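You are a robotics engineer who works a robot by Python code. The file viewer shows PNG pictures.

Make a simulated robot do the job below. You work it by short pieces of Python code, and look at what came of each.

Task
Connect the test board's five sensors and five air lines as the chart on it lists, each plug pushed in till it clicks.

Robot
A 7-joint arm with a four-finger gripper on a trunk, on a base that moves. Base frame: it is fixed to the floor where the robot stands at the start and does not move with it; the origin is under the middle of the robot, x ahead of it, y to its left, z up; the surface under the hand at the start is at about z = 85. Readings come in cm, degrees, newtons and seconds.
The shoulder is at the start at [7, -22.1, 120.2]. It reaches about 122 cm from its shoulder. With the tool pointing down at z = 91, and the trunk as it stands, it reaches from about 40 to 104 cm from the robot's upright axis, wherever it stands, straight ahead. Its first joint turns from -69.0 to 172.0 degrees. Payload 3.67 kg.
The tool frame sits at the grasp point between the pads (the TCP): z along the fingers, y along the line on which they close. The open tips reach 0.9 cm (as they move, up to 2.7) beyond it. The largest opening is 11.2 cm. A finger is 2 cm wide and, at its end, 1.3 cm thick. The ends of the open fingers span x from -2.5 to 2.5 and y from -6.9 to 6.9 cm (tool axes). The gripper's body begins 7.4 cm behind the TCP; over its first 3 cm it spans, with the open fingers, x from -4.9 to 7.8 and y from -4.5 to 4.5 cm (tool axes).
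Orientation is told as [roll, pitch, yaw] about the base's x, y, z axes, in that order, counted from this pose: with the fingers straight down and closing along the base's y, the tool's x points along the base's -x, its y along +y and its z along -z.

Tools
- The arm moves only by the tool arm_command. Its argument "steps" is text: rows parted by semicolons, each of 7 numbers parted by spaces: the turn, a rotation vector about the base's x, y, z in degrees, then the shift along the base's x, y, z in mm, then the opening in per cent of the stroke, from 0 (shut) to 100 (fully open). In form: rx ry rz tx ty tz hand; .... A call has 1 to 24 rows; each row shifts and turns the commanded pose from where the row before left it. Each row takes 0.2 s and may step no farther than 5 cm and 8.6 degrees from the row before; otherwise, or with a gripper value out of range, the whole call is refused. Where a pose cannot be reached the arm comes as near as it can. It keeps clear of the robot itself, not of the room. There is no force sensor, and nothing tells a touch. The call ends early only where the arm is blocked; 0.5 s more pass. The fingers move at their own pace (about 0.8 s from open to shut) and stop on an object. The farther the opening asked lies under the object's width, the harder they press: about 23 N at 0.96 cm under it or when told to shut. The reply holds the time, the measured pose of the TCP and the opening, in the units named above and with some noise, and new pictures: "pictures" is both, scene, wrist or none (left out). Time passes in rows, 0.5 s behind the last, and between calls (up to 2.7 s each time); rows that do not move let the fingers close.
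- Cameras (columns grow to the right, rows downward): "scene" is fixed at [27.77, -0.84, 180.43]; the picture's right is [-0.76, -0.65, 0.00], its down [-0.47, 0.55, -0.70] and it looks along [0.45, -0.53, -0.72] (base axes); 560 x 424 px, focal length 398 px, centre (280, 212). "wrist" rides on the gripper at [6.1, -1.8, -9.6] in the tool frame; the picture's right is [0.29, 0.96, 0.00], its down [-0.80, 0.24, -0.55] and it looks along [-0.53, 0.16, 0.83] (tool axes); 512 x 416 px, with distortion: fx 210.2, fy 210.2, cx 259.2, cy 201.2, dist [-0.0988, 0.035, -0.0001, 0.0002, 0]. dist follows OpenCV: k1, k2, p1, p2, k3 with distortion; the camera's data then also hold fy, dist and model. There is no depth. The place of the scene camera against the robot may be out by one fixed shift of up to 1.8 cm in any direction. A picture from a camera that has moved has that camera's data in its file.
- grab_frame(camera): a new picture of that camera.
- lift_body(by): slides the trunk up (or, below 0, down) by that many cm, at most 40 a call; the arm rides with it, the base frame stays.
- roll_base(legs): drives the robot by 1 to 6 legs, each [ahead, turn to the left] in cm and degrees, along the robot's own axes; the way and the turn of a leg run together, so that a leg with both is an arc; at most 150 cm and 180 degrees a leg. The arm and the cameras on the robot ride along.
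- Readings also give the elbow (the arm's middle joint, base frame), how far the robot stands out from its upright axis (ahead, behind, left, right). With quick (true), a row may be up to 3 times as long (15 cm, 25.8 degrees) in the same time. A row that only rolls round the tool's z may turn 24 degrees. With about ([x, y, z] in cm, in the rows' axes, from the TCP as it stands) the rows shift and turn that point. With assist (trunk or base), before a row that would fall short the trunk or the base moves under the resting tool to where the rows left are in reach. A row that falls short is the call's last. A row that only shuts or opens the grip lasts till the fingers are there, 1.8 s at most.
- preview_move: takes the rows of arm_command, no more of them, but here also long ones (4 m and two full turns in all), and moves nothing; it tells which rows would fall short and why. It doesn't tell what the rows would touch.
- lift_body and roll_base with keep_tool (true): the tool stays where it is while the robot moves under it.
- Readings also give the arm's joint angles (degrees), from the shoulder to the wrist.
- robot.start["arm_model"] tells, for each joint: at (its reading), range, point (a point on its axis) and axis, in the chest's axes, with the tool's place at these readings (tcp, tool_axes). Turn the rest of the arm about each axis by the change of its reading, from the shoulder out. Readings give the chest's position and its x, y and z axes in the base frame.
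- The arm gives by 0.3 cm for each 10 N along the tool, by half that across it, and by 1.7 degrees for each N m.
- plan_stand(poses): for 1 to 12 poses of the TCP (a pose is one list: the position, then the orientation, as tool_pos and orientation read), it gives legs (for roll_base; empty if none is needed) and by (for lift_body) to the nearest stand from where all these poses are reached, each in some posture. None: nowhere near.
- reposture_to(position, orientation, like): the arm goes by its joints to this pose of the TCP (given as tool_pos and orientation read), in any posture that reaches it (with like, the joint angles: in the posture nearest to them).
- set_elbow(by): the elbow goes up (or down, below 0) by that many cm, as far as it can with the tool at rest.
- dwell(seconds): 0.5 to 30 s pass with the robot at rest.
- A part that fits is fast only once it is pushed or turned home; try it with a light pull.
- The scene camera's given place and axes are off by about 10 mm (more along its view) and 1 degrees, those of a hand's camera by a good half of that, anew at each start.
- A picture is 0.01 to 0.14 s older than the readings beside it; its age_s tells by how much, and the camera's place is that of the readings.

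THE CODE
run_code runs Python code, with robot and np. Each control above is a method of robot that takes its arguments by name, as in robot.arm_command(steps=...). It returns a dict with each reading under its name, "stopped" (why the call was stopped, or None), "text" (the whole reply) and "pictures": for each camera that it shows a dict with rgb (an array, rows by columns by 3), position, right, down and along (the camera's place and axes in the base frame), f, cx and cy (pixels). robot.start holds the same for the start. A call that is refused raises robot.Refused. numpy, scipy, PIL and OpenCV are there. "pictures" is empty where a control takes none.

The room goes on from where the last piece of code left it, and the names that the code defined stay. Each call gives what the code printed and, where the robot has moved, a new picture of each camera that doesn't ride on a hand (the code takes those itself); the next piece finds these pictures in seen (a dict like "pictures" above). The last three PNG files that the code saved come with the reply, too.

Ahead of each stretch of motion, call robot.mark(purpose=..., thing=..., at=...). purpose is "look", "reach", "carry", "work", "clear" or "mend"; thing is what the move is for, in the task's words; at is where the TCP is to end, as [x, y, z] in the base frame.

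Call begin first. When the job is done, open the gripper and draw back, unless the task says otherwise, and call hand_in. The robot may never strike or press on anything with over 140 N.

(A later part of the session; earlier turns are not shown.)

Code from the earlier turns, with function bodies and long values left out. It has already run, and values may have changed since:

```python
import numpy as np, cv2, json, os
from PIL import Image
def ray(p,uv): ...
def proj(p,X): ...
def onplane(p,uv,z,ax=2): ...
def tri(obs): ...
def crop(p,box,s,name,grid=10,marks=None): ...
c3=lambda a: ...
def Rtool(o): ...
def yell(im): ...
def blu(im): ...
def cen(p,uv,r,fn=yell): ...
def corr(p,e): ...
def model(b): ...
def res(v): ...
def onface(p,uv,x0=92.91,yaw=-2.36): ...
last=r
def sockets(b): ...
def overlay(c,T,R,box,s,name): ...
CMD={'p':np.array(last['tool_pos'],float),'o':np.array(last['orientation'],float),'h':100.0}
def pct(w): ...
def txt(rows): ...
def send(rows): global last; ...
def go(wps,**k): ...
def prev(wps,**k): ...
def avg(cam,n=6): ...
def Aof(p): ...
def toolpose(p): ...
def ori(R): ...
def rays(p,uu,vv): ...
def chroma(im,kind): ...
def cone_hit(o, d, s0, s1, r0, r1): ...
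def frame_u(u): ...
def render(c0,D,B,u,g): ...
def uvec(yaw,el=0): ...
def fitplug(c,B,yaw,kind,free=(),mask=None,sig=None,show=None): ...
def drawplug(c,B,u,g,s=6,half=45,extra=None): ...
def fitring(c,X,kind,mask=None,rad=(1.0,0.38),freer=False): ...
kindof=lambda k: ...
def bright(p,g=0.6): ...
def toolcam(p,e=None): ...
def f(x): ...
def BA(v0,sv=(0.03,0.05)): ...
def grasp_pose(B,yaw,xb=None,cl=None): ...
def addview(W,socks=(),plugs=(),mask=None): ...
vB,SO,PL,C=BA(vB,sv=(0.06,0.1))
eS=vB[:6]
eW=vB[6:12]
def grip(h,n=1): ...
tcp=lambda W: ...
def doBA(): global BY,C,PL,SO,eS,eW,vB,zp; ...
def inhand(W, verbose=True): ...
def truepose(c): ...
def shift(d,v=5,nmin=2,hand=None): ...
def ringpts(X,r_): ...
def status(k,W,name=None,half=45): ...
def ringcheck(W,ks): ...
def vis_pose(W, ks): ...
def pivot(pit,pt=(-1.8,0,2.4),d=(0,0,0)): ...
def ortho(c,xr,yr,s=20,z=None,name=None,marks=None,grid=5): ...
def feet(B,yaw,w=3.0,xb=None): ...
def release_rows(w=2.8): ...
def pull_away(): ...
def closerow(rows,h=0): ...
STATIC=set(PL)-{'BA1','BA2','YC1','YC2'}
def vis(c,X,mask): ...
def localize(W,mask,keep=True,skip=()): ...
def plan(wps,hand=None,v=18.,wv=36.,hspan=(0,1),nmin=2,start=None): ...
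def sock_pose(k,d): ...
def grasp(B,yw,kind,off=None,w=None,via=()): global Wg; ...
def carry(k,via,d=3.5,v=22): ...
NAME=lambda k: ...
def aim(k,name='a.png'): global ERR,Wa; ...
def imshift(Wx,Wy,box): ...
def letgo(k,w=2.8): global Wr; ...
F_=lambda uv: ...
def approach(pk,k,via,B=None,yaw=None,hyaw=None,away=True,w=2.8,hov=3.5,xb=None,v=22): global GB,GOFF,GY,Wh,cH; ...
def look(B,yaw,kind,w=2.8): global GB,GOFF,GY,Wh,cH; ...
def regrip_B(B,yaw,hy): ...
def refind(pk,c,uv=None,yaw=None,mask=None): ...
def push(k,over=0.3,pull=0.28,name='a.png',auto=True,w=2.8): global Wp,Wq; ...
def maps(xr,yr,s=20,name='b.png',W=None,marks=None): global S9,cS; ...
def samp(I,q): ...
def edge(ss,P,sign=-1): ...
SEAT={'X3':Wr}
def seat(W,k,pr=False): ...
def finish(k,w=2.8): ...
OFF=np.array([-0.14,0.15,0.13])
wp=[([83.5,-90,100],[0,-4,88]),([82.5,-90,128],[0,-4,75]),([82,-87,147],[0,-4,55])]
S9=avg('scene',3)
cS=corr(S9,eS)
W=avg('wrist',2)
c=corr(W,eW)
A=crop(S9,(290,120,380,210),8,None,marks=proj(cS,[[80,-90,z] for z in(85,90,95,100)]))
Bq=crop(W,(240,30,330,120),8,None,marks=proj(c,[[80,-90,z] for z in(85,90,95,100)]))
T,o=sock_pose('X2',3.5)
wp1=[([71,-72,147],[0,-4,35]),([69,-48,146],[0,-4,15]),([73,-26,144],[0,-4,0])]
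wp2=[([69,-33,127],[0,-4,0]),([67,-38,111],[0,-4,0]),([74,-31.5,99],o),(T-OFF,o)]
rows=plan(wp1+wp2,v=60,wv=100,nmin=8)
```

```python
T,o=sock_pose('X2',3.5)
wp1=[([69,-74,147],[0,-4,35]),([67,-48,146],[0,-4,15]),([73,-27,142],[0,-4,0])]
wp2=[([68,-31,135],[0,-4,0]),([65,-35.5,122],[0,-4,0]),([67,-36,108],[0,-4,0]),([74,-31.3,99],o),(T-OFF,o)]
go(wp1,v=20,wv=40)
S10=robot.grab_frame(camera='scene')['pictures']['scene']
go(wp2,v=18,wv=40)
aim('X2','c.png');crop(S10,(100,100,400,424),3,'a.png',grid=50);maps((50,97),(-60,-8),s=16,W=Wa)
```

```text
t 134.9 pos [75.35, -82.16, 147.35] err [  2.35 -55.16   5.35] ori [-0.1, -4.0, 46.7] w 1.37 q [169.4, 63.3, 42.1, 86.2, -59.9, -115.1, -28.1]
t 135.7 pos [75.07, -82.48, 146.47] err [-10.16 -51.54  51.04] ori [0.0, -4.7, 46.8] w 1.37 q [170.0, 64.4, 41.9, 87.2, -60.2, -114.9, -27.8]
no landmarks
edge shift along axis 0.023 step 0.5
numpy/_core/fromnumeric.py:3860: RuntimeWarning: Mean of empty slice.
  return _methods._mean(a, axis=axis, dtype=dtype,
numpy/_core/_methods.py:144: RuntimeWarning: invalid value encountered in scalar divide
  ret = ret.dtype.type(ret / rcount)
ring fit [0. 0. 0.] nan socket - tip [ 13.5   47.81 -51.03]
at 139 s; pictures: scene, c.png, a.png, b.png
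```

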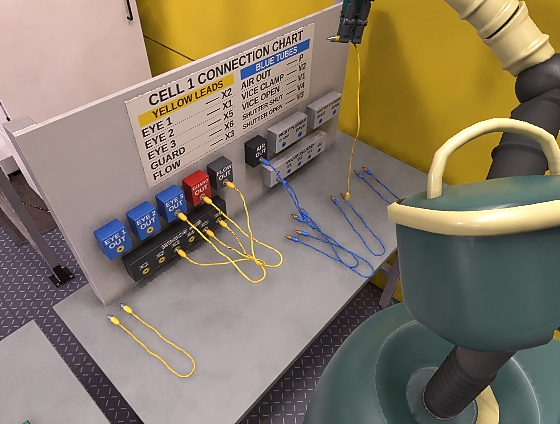

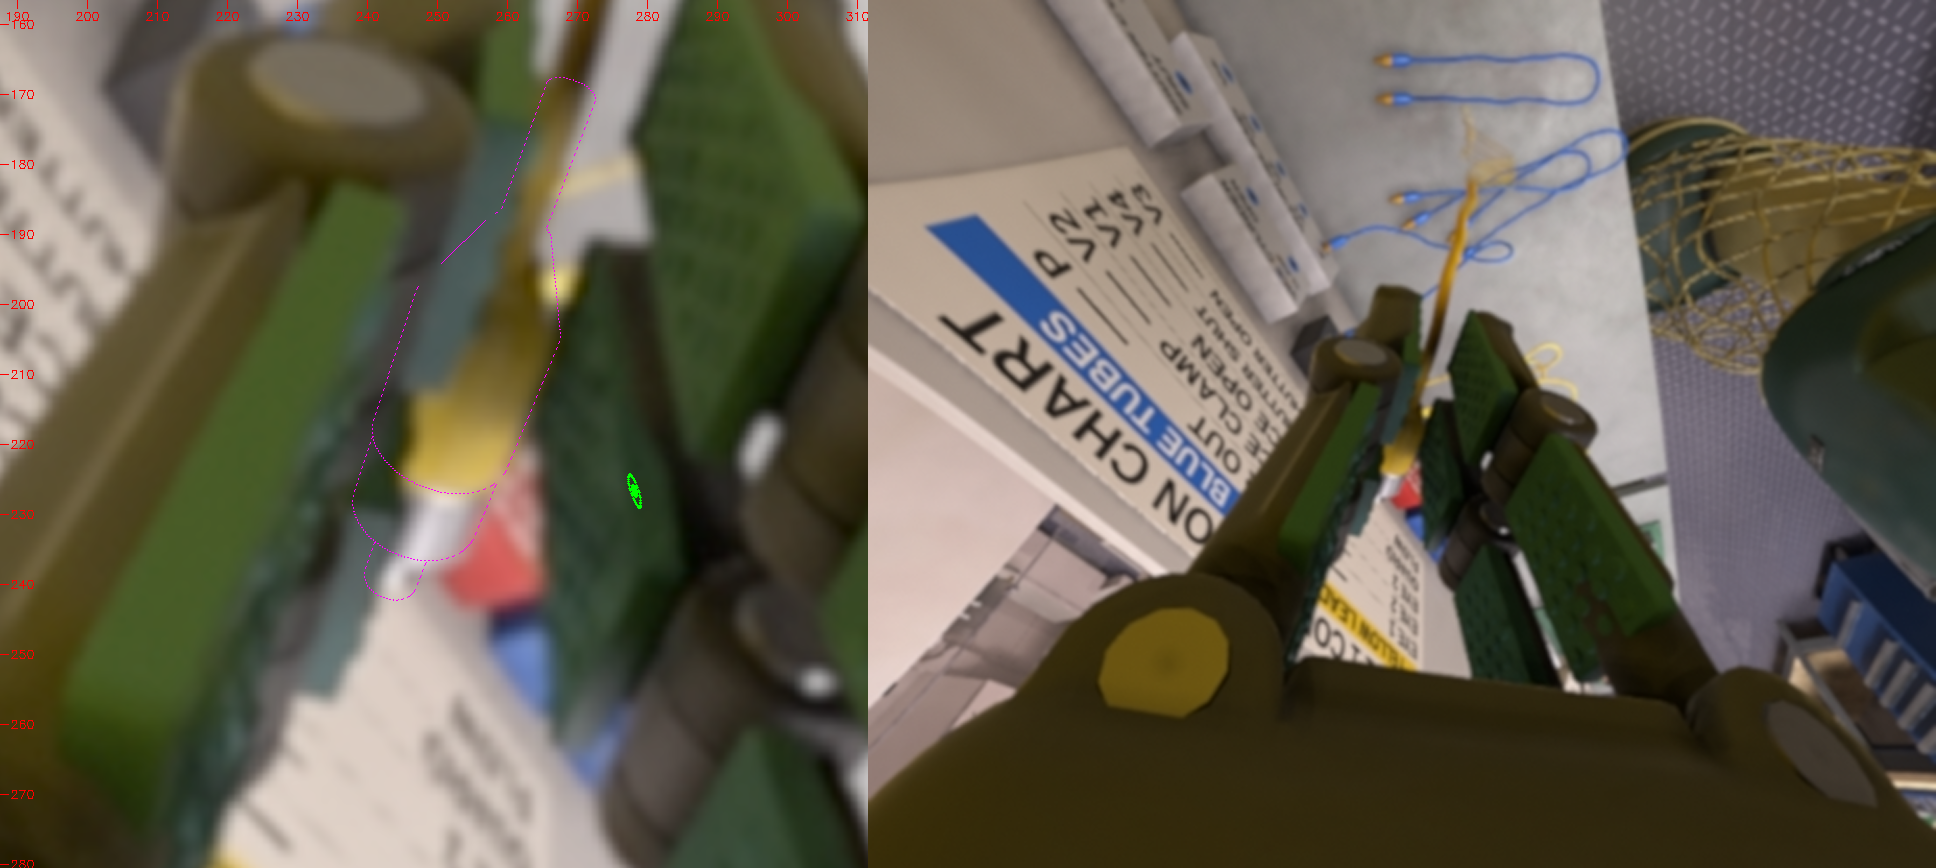

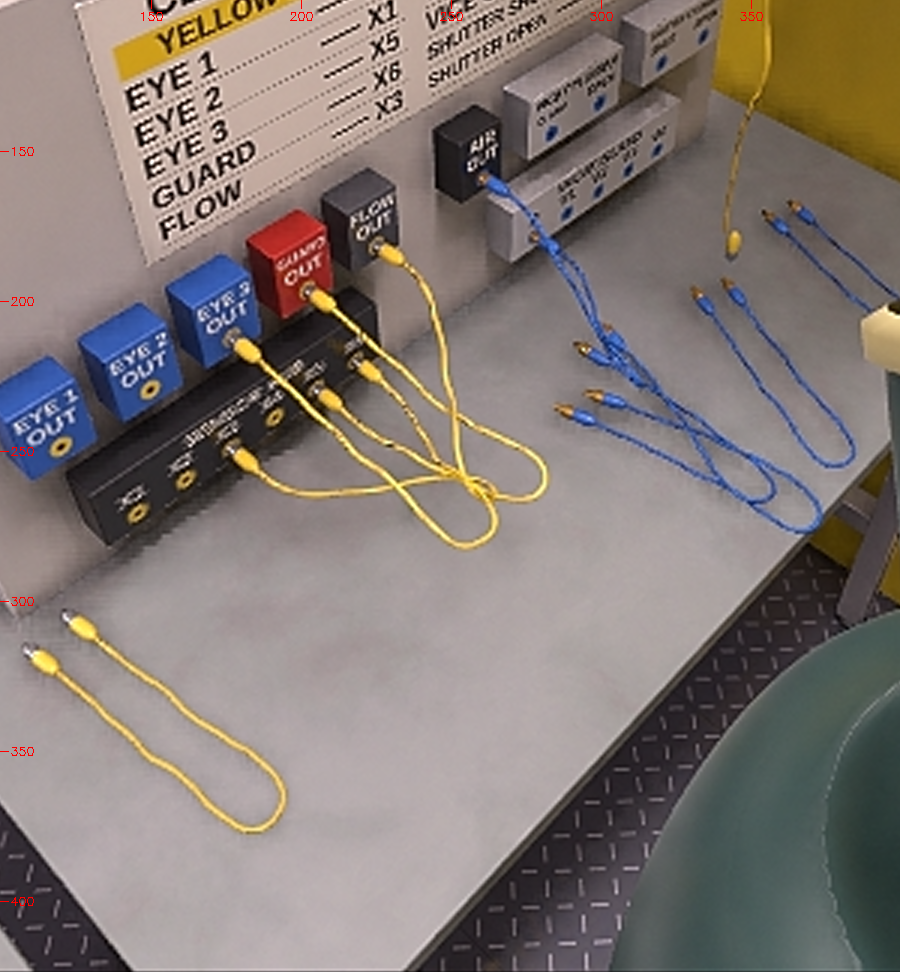

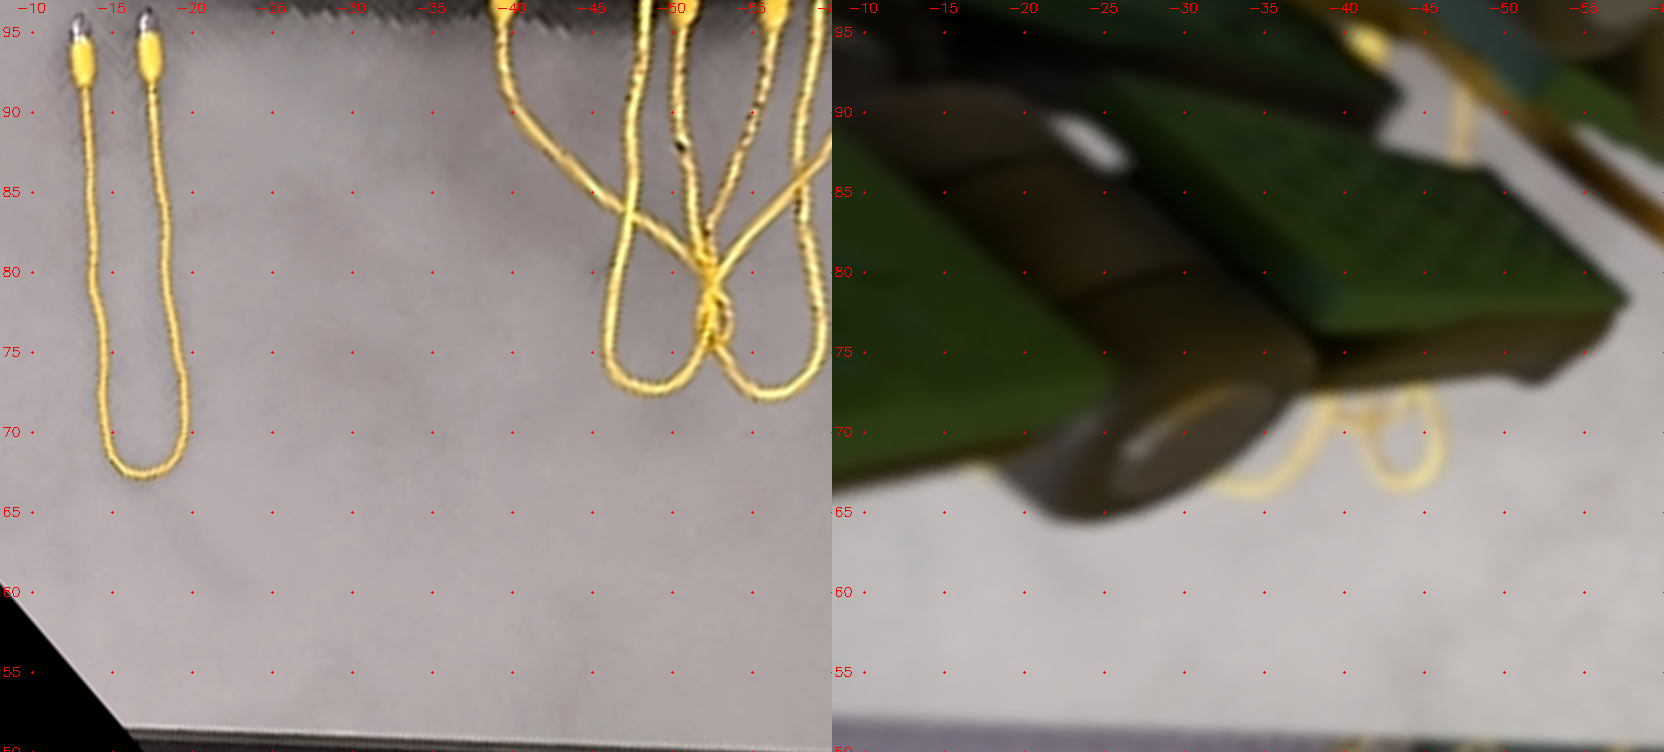

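```python
print(last['text'])
def send(rows):
    global last
    for i in range(0,len(rows),24):
        ch=rows[i:i+24];last=robot.arm_command(steps=txt(ch),pictures='none')
        CMD['p']=ch[-1][1][:3].copy();CMD['o']=ch[-1][1][3:].copy();CMD['h']=float(ch[-1][0][6])
        far=np.linalg.norm(np.array(last['tool_pos'])-CMD['p'])>(1.2 if i+24>=len(rows) else 3)
        if last['stopped'] or far:
            print('STOPPED',last['text']);CMD['p']=np.array(last['tool_pos'])-OFF;CMD['o']=np.array(last['orientation'],float);raise RuntimeError('stopped')
    print('t',last['clock'],'pos',last['tool_pos'],'err',(np.array(last['tool_pos'])-CMD['p']).round(2),'ori',last['orientation'],'w',last['grip_width'],'q',last['joint angles'])
    return last
def go(wps,**k):
    rows=plan(wps,**k)
    if len(rows)>6:
        rr=rows if len(rows)<=24 else plan(wps,**{**k,'v':k.get('v',18)*len(rows)/20,'wv':k.get('wv',36)*len(rows)/20})[:24]
        t=robot.preview_move(steps=txt(rr))['text']
        if 'every row is in reach' not in t: print(t);raise RuntimeError('preview')
    return send(rows)
CMD['p']=np.array(last['tool_pos'])-OFF;CMD['o']=np.array(last['orientation'],float)
T,o=sock_pose('X2',3.5)
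wp1=[([73,-75,146.5],[0,-16,22]),([71,-50,146],[0,-18,5]),([75,-27,142],[0,-12,0])]
wp2=[([69,-31,135],[0,-8,0]),([66,-35.5,122],[0,-4,0]),([67,-36,108],[0,-4,0]),([74,-31.3,99],o),(T-OFF,o)]
prev(wp1,v=20,wv=40)
rows=plan(wp1+wp2,v=34,wv=70);print(len(rows),robot.preview_move(steps=txt(rows))['text'])
```

```text
clock: 135.7
tool_pos: [75.07, -82.48, 146.47]
orientation: [0.0, -4.7, 46.8]
grip_width: 1.37
joint angles: [170.0, 64.4, 41.9, 87.2, -60.2, -114.9, -27.8]
elbow: [33.47, -93.05, 144.08]
out of reach, approached as far as the arm can: row 1 (row 1: joint 1, 6 at its end (1 is at the shoulder); short by 0.9 cm and 0.0 degrees)
joints allow a turn about the tool's z of: [200.0, -140.0]
trunk travel left (down, up): [-65.0, 19.0]
robot x, y, heading: [18.05, -25.0, 1.8]
stands out: [60.6, 28.0, 30.0, 76.8]
chest position: [17.92, -25.63, 120.11]
chest axes: [[0.9996, 0.0272, -0.0003], [-0.0271, 0.9996, 0.0014], [0.0004, -0.0014, 1.0]]
19 rows
every row is in reach
22 every row is in reach
at 142 s; pictures: scene
```

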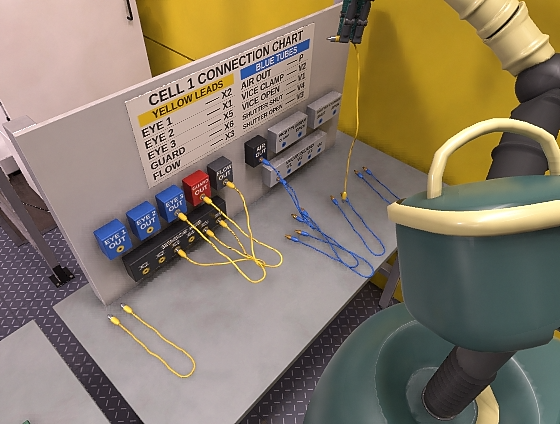

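```python
for wp1 in([([70,-76,147],[0,-20,22]),([64,-54,147],[0,-28,5]),([66,-33,145],[0,-22,0]),([73,-25,141.5],[0,-13,0])],):
    prev(wp1,v=20,wv=40)
    wp2=[([69,-29,135],[0,-8,0]),([65,-32.5,122],[0,-4,0]),([66,-32,108],[0,-4,0]),([74,-30.3,99],o),(T-OFF,o)]
    rows=plan(wp1+wp2,v=38,wv=80);print(len(rows),robot.preview_move(steps=txt(rows))['text'])
```

```text
21 rows
every row is in reach
20 every row is in reach
at 145 s; pictures: scene
```

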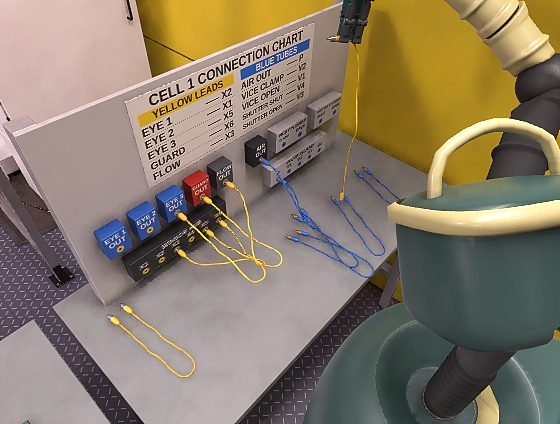

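```python
robot.mark(purpose='carry',thing=NAME('X2'),at=sock_pose('X2',-1.1)[0].round(1).tolist())
go(wp1,v=20,wv=40)
S10=robot.grab_frame(camera='scene')['pictures']['scene']
go(wp2,v=18,wv=40)
aim('X2','c.png');crop(S10,(100,100,400,424),3,'a.png',grid=50);maps((50,97),(-60,-8),s=16,W=Wa)
```

```text
t 150.0 pos [72.79, -24.78, 141.7] err [-0.21  0.22  0.2 ] ori [-0.1, -12.7, -0.1] w 1.37 q [146.7, 30.4, 75.8, 108.1, -51.7, -88.8, 73.9]
t 154.4 pos [85.14, -30.73, 95.42] err [-0.09  0.21 -0.01] ori [-0.1, -5.2, -2.2] w 1.37 q [116.9, 31.5, 54.1, 114.8, -82.0, -61.5, 79.2]
marks ['X2', 'X4', 'YA1'] rms 0.33 fix [0.06 0.03 0.04] true-CMD [-0.16  0.23  0.16] [-0.15  0.28 -0.14]
edge shift along axis 0.028 step 0.4
ring fit [ 0.  0. -0.] 3.5 socket - tip [ 3.5  -0.06 -0.  ]
at 154 s; pictures: scene, c.png, a.png, b.png
```

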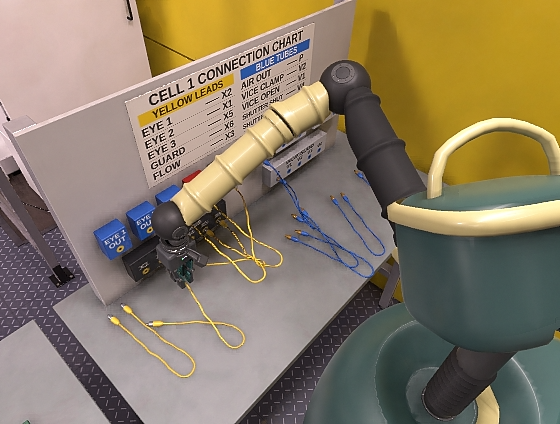

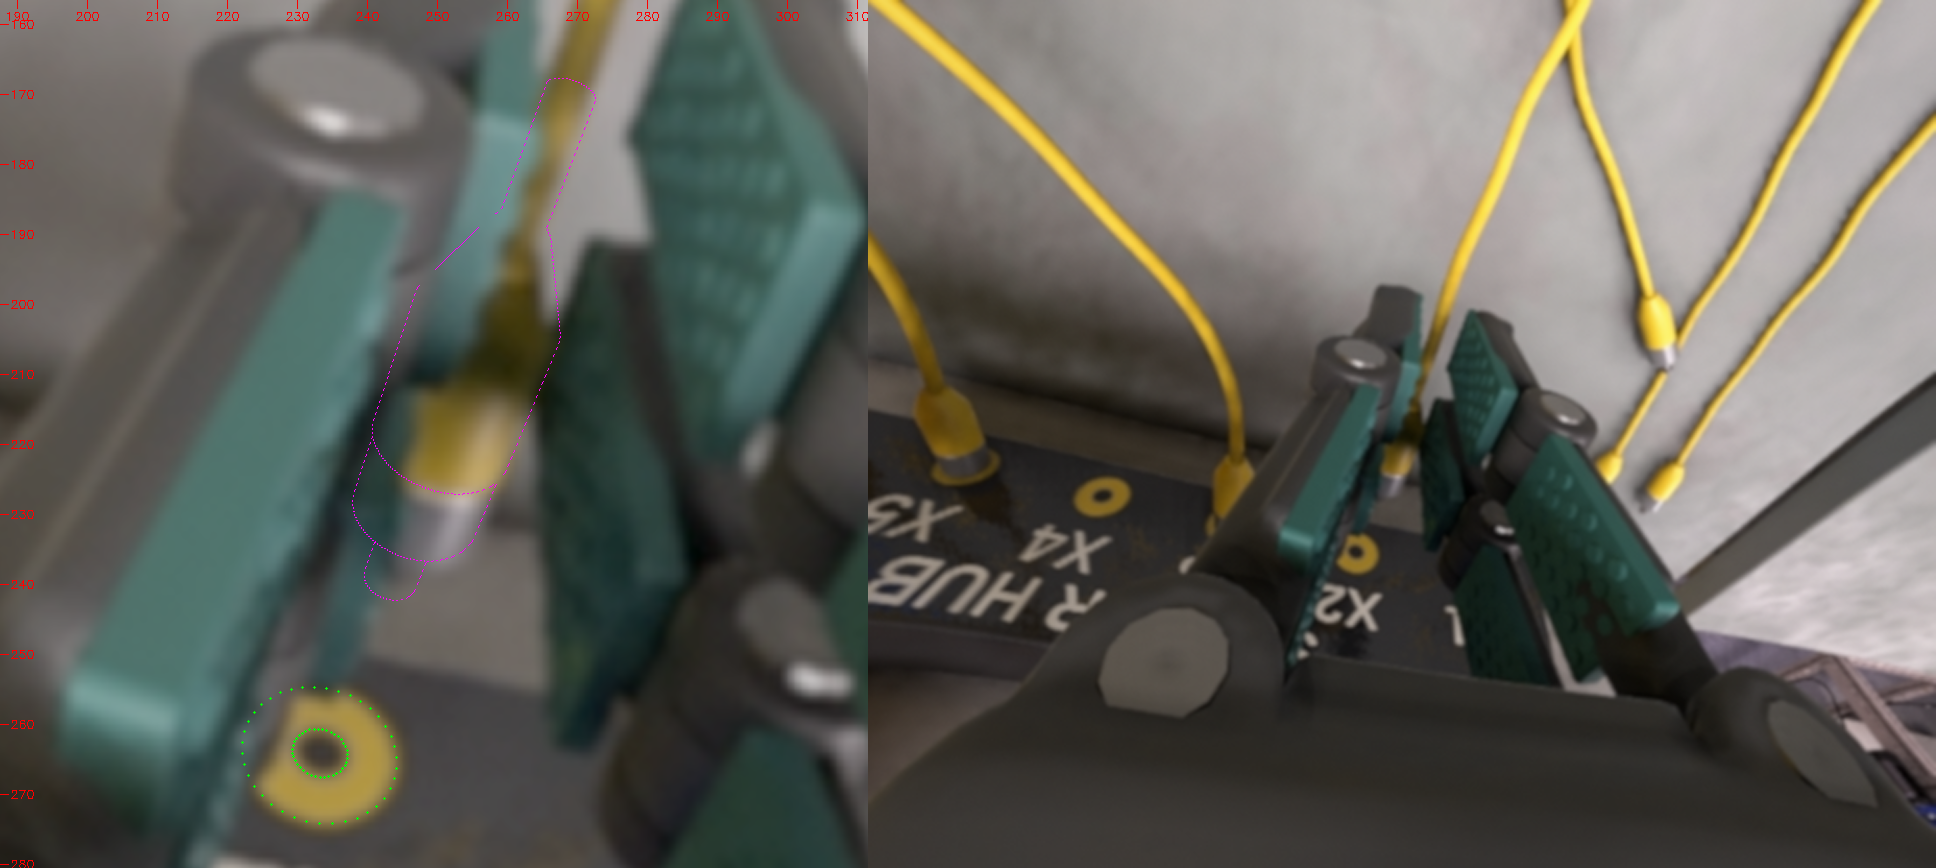

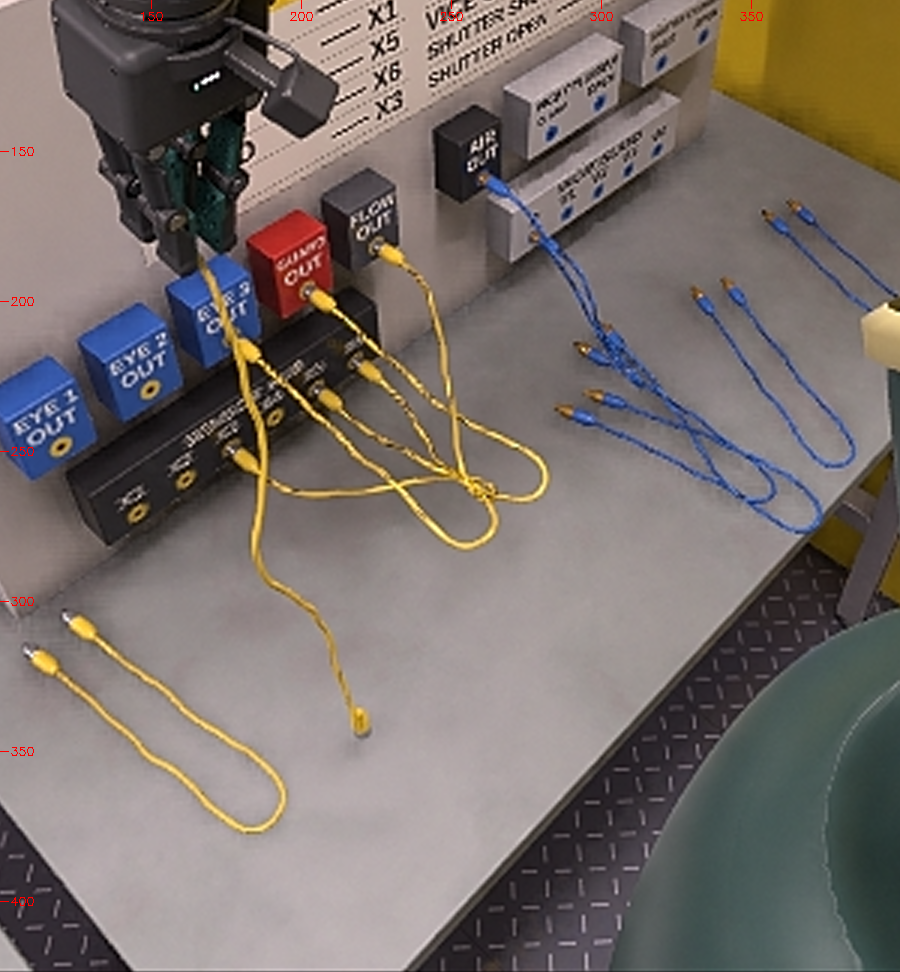

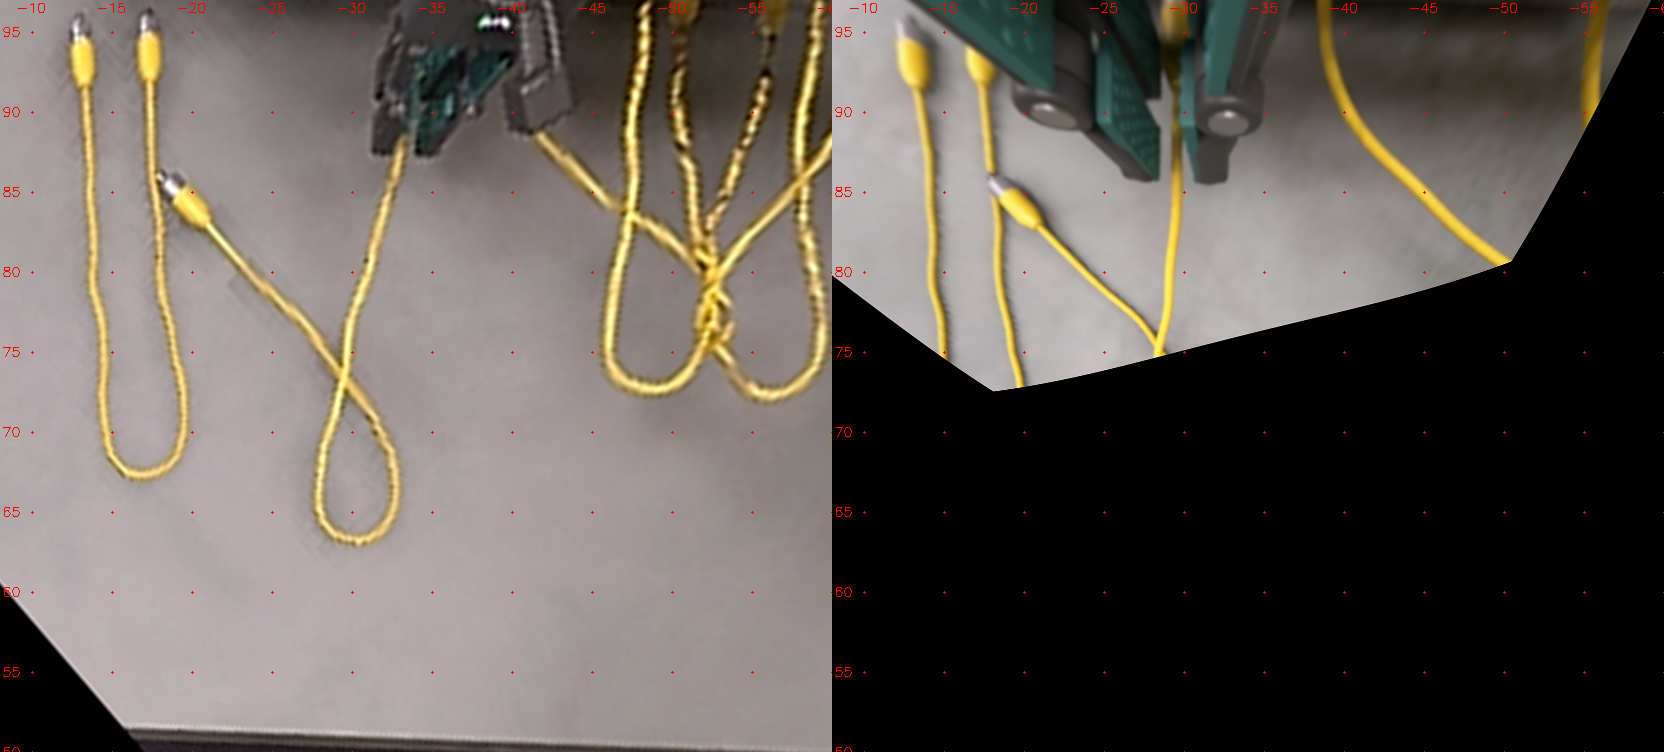

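```python
if push('X2',pull=0.3): SEAT['X2']=Wr;seat(Wr,'X2')
maps((55,100),(-45,-5),s=22)
```

```text
t 156.5 pos [89.53, -31.01, 95.7] err [-0.49  0.17  0.28] ori [-0.1, -4.8, -2.1] w 1.37 q [115.2, 30.6, 54.7, 108.3, -79.6, -62.3, 73.4]
pin depth 0.87 lag [ 0.4   0.06 -0.28] slid -0.03
t 157.4 pos [89.53, -31.0, 95.63] err [0.16 0.15 0.21] ori [-0.1, -5.6, -2.3] w 1.37 q [115.6, 30.6, 54.4, 109.0, -80.6, -61.8, 74.5]
under pull: hand moved [-0.    0.01 -0.07] plug slid -0.01 face moved px [-0.23  0.3 ]
t 158.5 pos [89.2, -31.01, 95.52] err [-0.17  0.14  0.1 ] ori [-0.3, -5.1, -2.3] w 2.81 q [115.6, 30.4, 54.3, 109.1, -80.3, -62.0, 74.5]
spring back [-0.33 -0.02 -0.11]
on release face moved px [-1.6   4.09]
HOLDS
X2 body edge from face 1.17 [1.15 1.16 1.17 1.17 1.17] ring inner edge 0.64 view slope 0.95
at 158 s; pictures: scene, a.png, b.png
```

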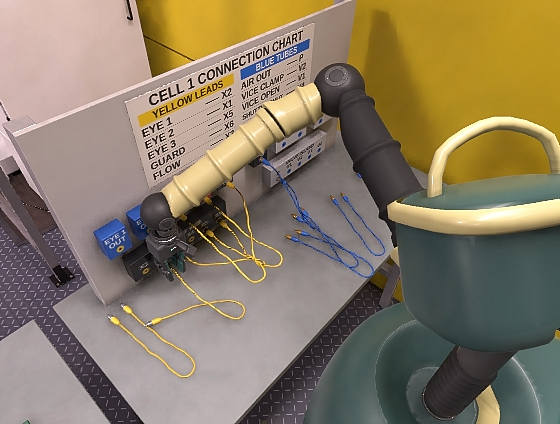

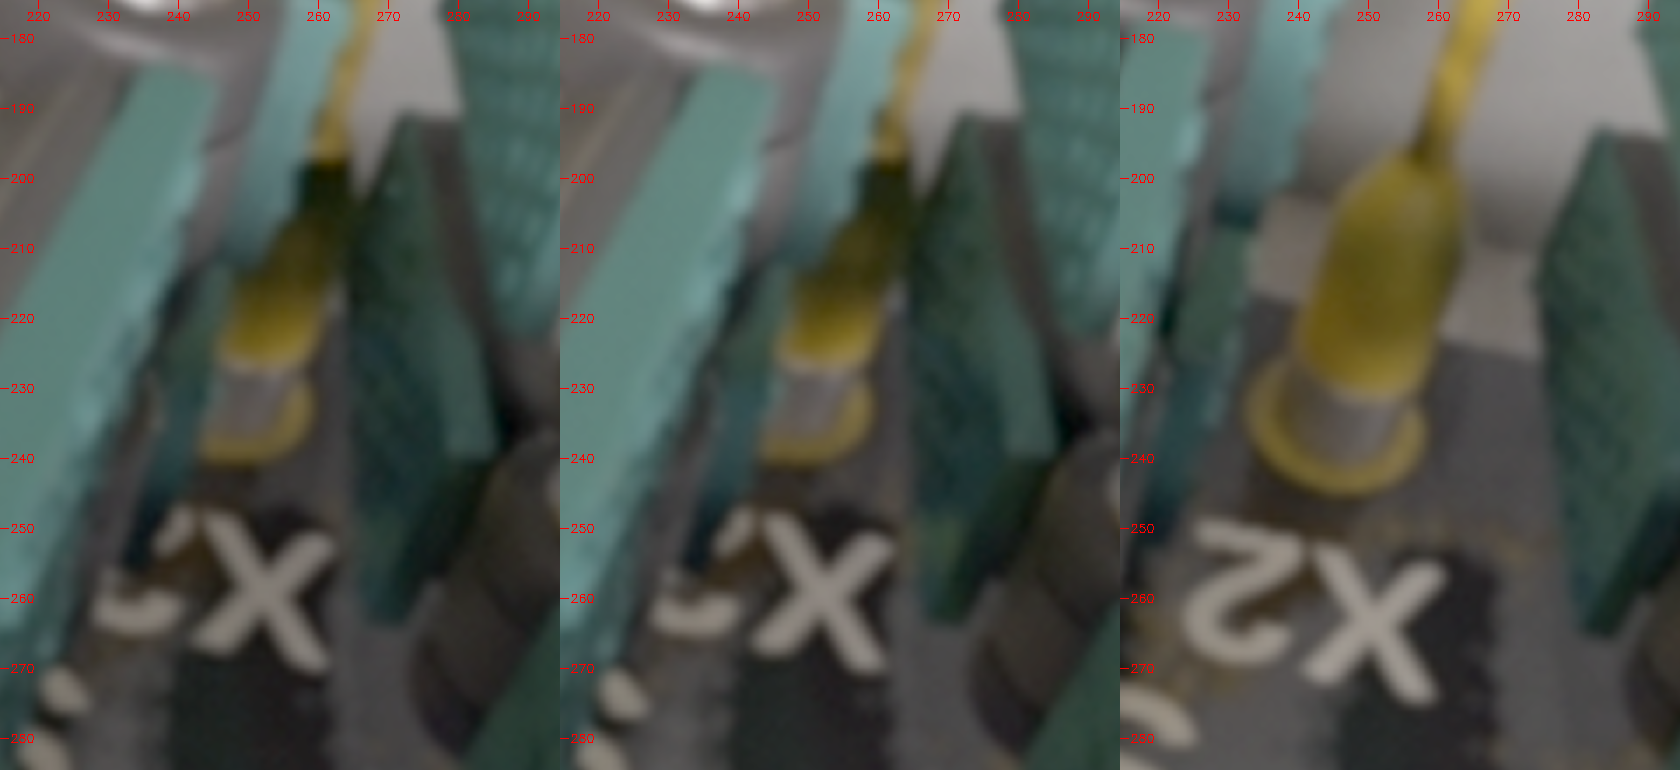

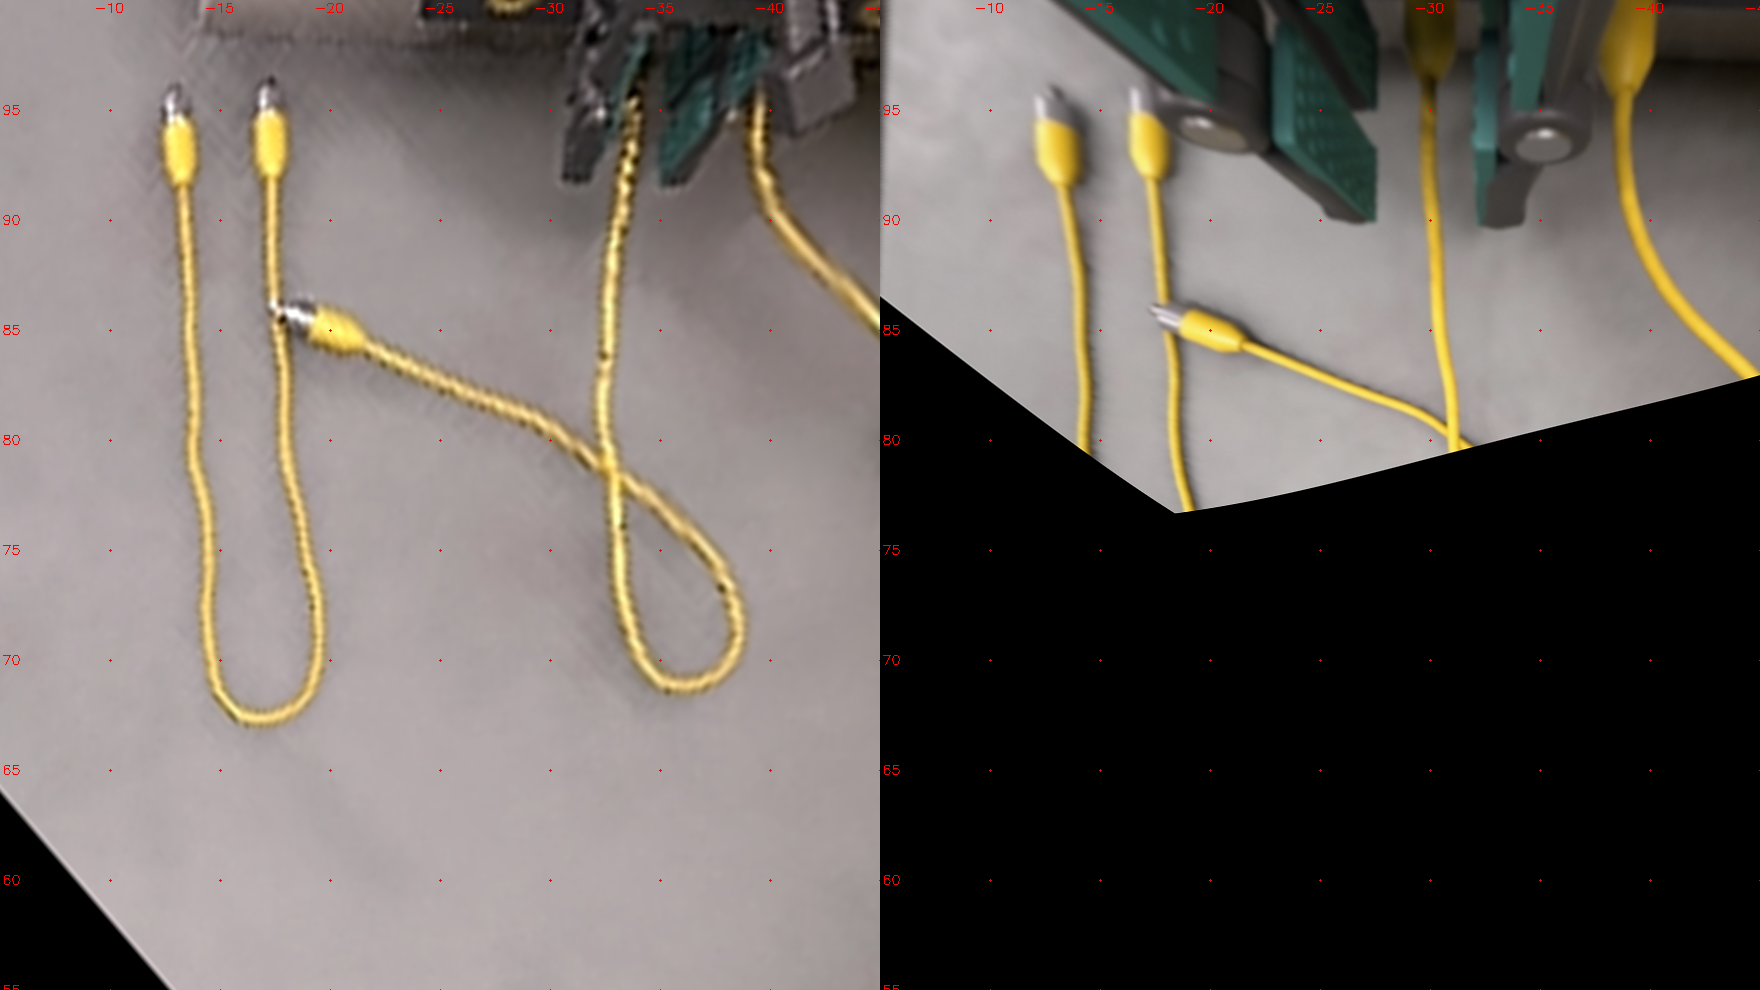

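```python
OFF=np.array([-0.14,0.18,0.14])
approach('YA2','X1',[([86,-22,97.5],[0,-4,1]),([86.8,-18,91.3],None)],yaw=2.5,hov=2.3,v=16)
```

```text
t 161.2 pos [91.2, -17.56, 90.27] err [0.   0.08 0.22] ori [-0.3, -3.6, 2.3] w 2.81 q [108.2, 16.2, 57.6, 97.7, -78.4, -61.1, 73.7]
marks ['X1'] rms 0.06 fix [-0.01  0.02 -0.04] true-CMD [-0.09  0.02  0.29] [-0.29  0.51 -0.04]
plug [ 94.29 -17.33  85.61] moved [-0.14 -0.01  0.  ] yaw -0.3 fit 0.123 GOFF [-0.12  0.1   0.22]
at 161 s; pictures: scene, b.png
```

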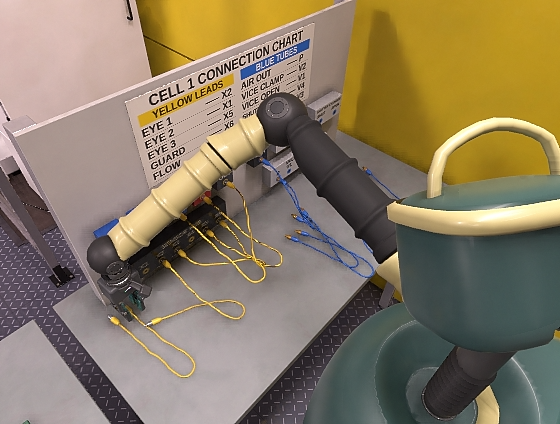

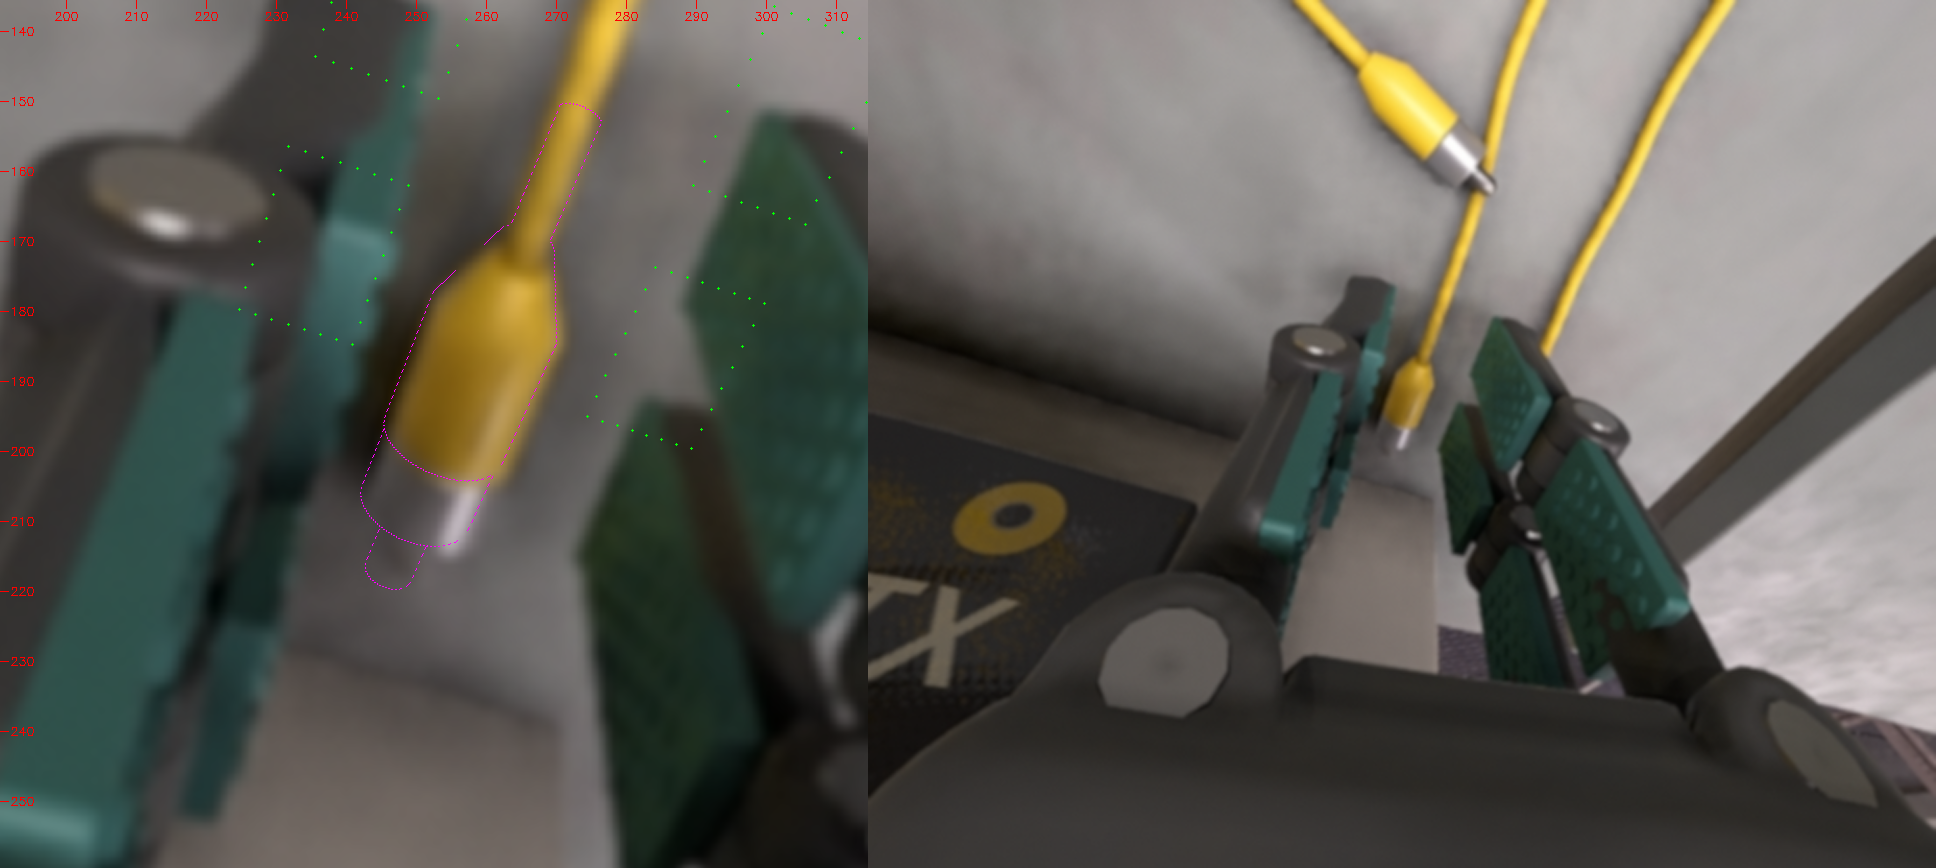

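```python
CMD['o']=CMD['o']+[-0.1,0.3,0]
grasp(GB+[0.05,0.03,0],1.2,'Y',off=GOFF)
carry('X1',[(CMD['p']+[-2.0,0,2.0],CMD['o']),([85.5,-21,93.5],[0,-5,0])],v=12)
finish('X1');maps((55,100),(-45,-5),s=22)
```

```text
t 162.7 pos [90.88, -17.5, 87.9] err [-0.21 -0.03  0.23] ori [-0.1, -3.8, 0.7] w 1.42 q [106.9, 15.6, 56.6, 97.7, -79.9, -59.4, 76.2]
edge shift along axis 0.025 step 0.44
t 164.8 pos [85.15, -25.76, 95.68] err [-0.27  0.02  0.27] ori [0.0, -5.3, -2.1] w 1.42 q [116.5, 26.1, 55.4, 112.5, -80.4, -60.8, 81.7]
marks ['X1', 'X4'] rms 0.1 fix [-0.02  0.08 -0.04] true-CMD [-0.28  0.06  0.37] [-0.05  0.19  0.16]
edge shift along axis 0.027 step 0.41
ring fit [-0. -0.  0.] 3.5 socket - tip [ 3.61  0.11 -0.21]
t 167.1 pos [89.64, -25.76, 95.27] err [-0.7   0.1   0.07] ori [-0.2, -5.3, -2.7] w 1.42 q [114.2, 25.2, 56.2, 105.9, -79.0, -62.1, 76.9]
pin depth 0.92 lag [ 0.43 -0.06  0.2 ] slid 0.04
t 167.7 pos [89.62, -25.75, 95.22] err [-0.07  0.08  0.02] ori [-0.1, -5.9, -2.8] w 1.42 q [114.5, 25.2, 55.9, 106.4, -79.6, -61.6, 77.7]
under pull: hand moved [-0.02  0.01 -0.05] plug slid 0.02 face moved px [-0.12  0.24]
t 168.3 pos [89.56, -25.57, 95.2] err [-0.13  0.26 -0.  ] ori [-0.1, -5.8, -2.1] w 2.8 q [114.6, 25.1, 55.8, 106.7, -79.7, -61.5, 77.5]
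spring back [-0.07  0.18 -0.02]
on release face moved px [-2.25  1.79]
HOLDS
X1 body edge from face 1.33 [1.33 1.34 1.33 1.31 1.29] ring inner edge 0.60 view slope 0.92
at 168 s; pictures: scene, c.png, a.png, b.png
```

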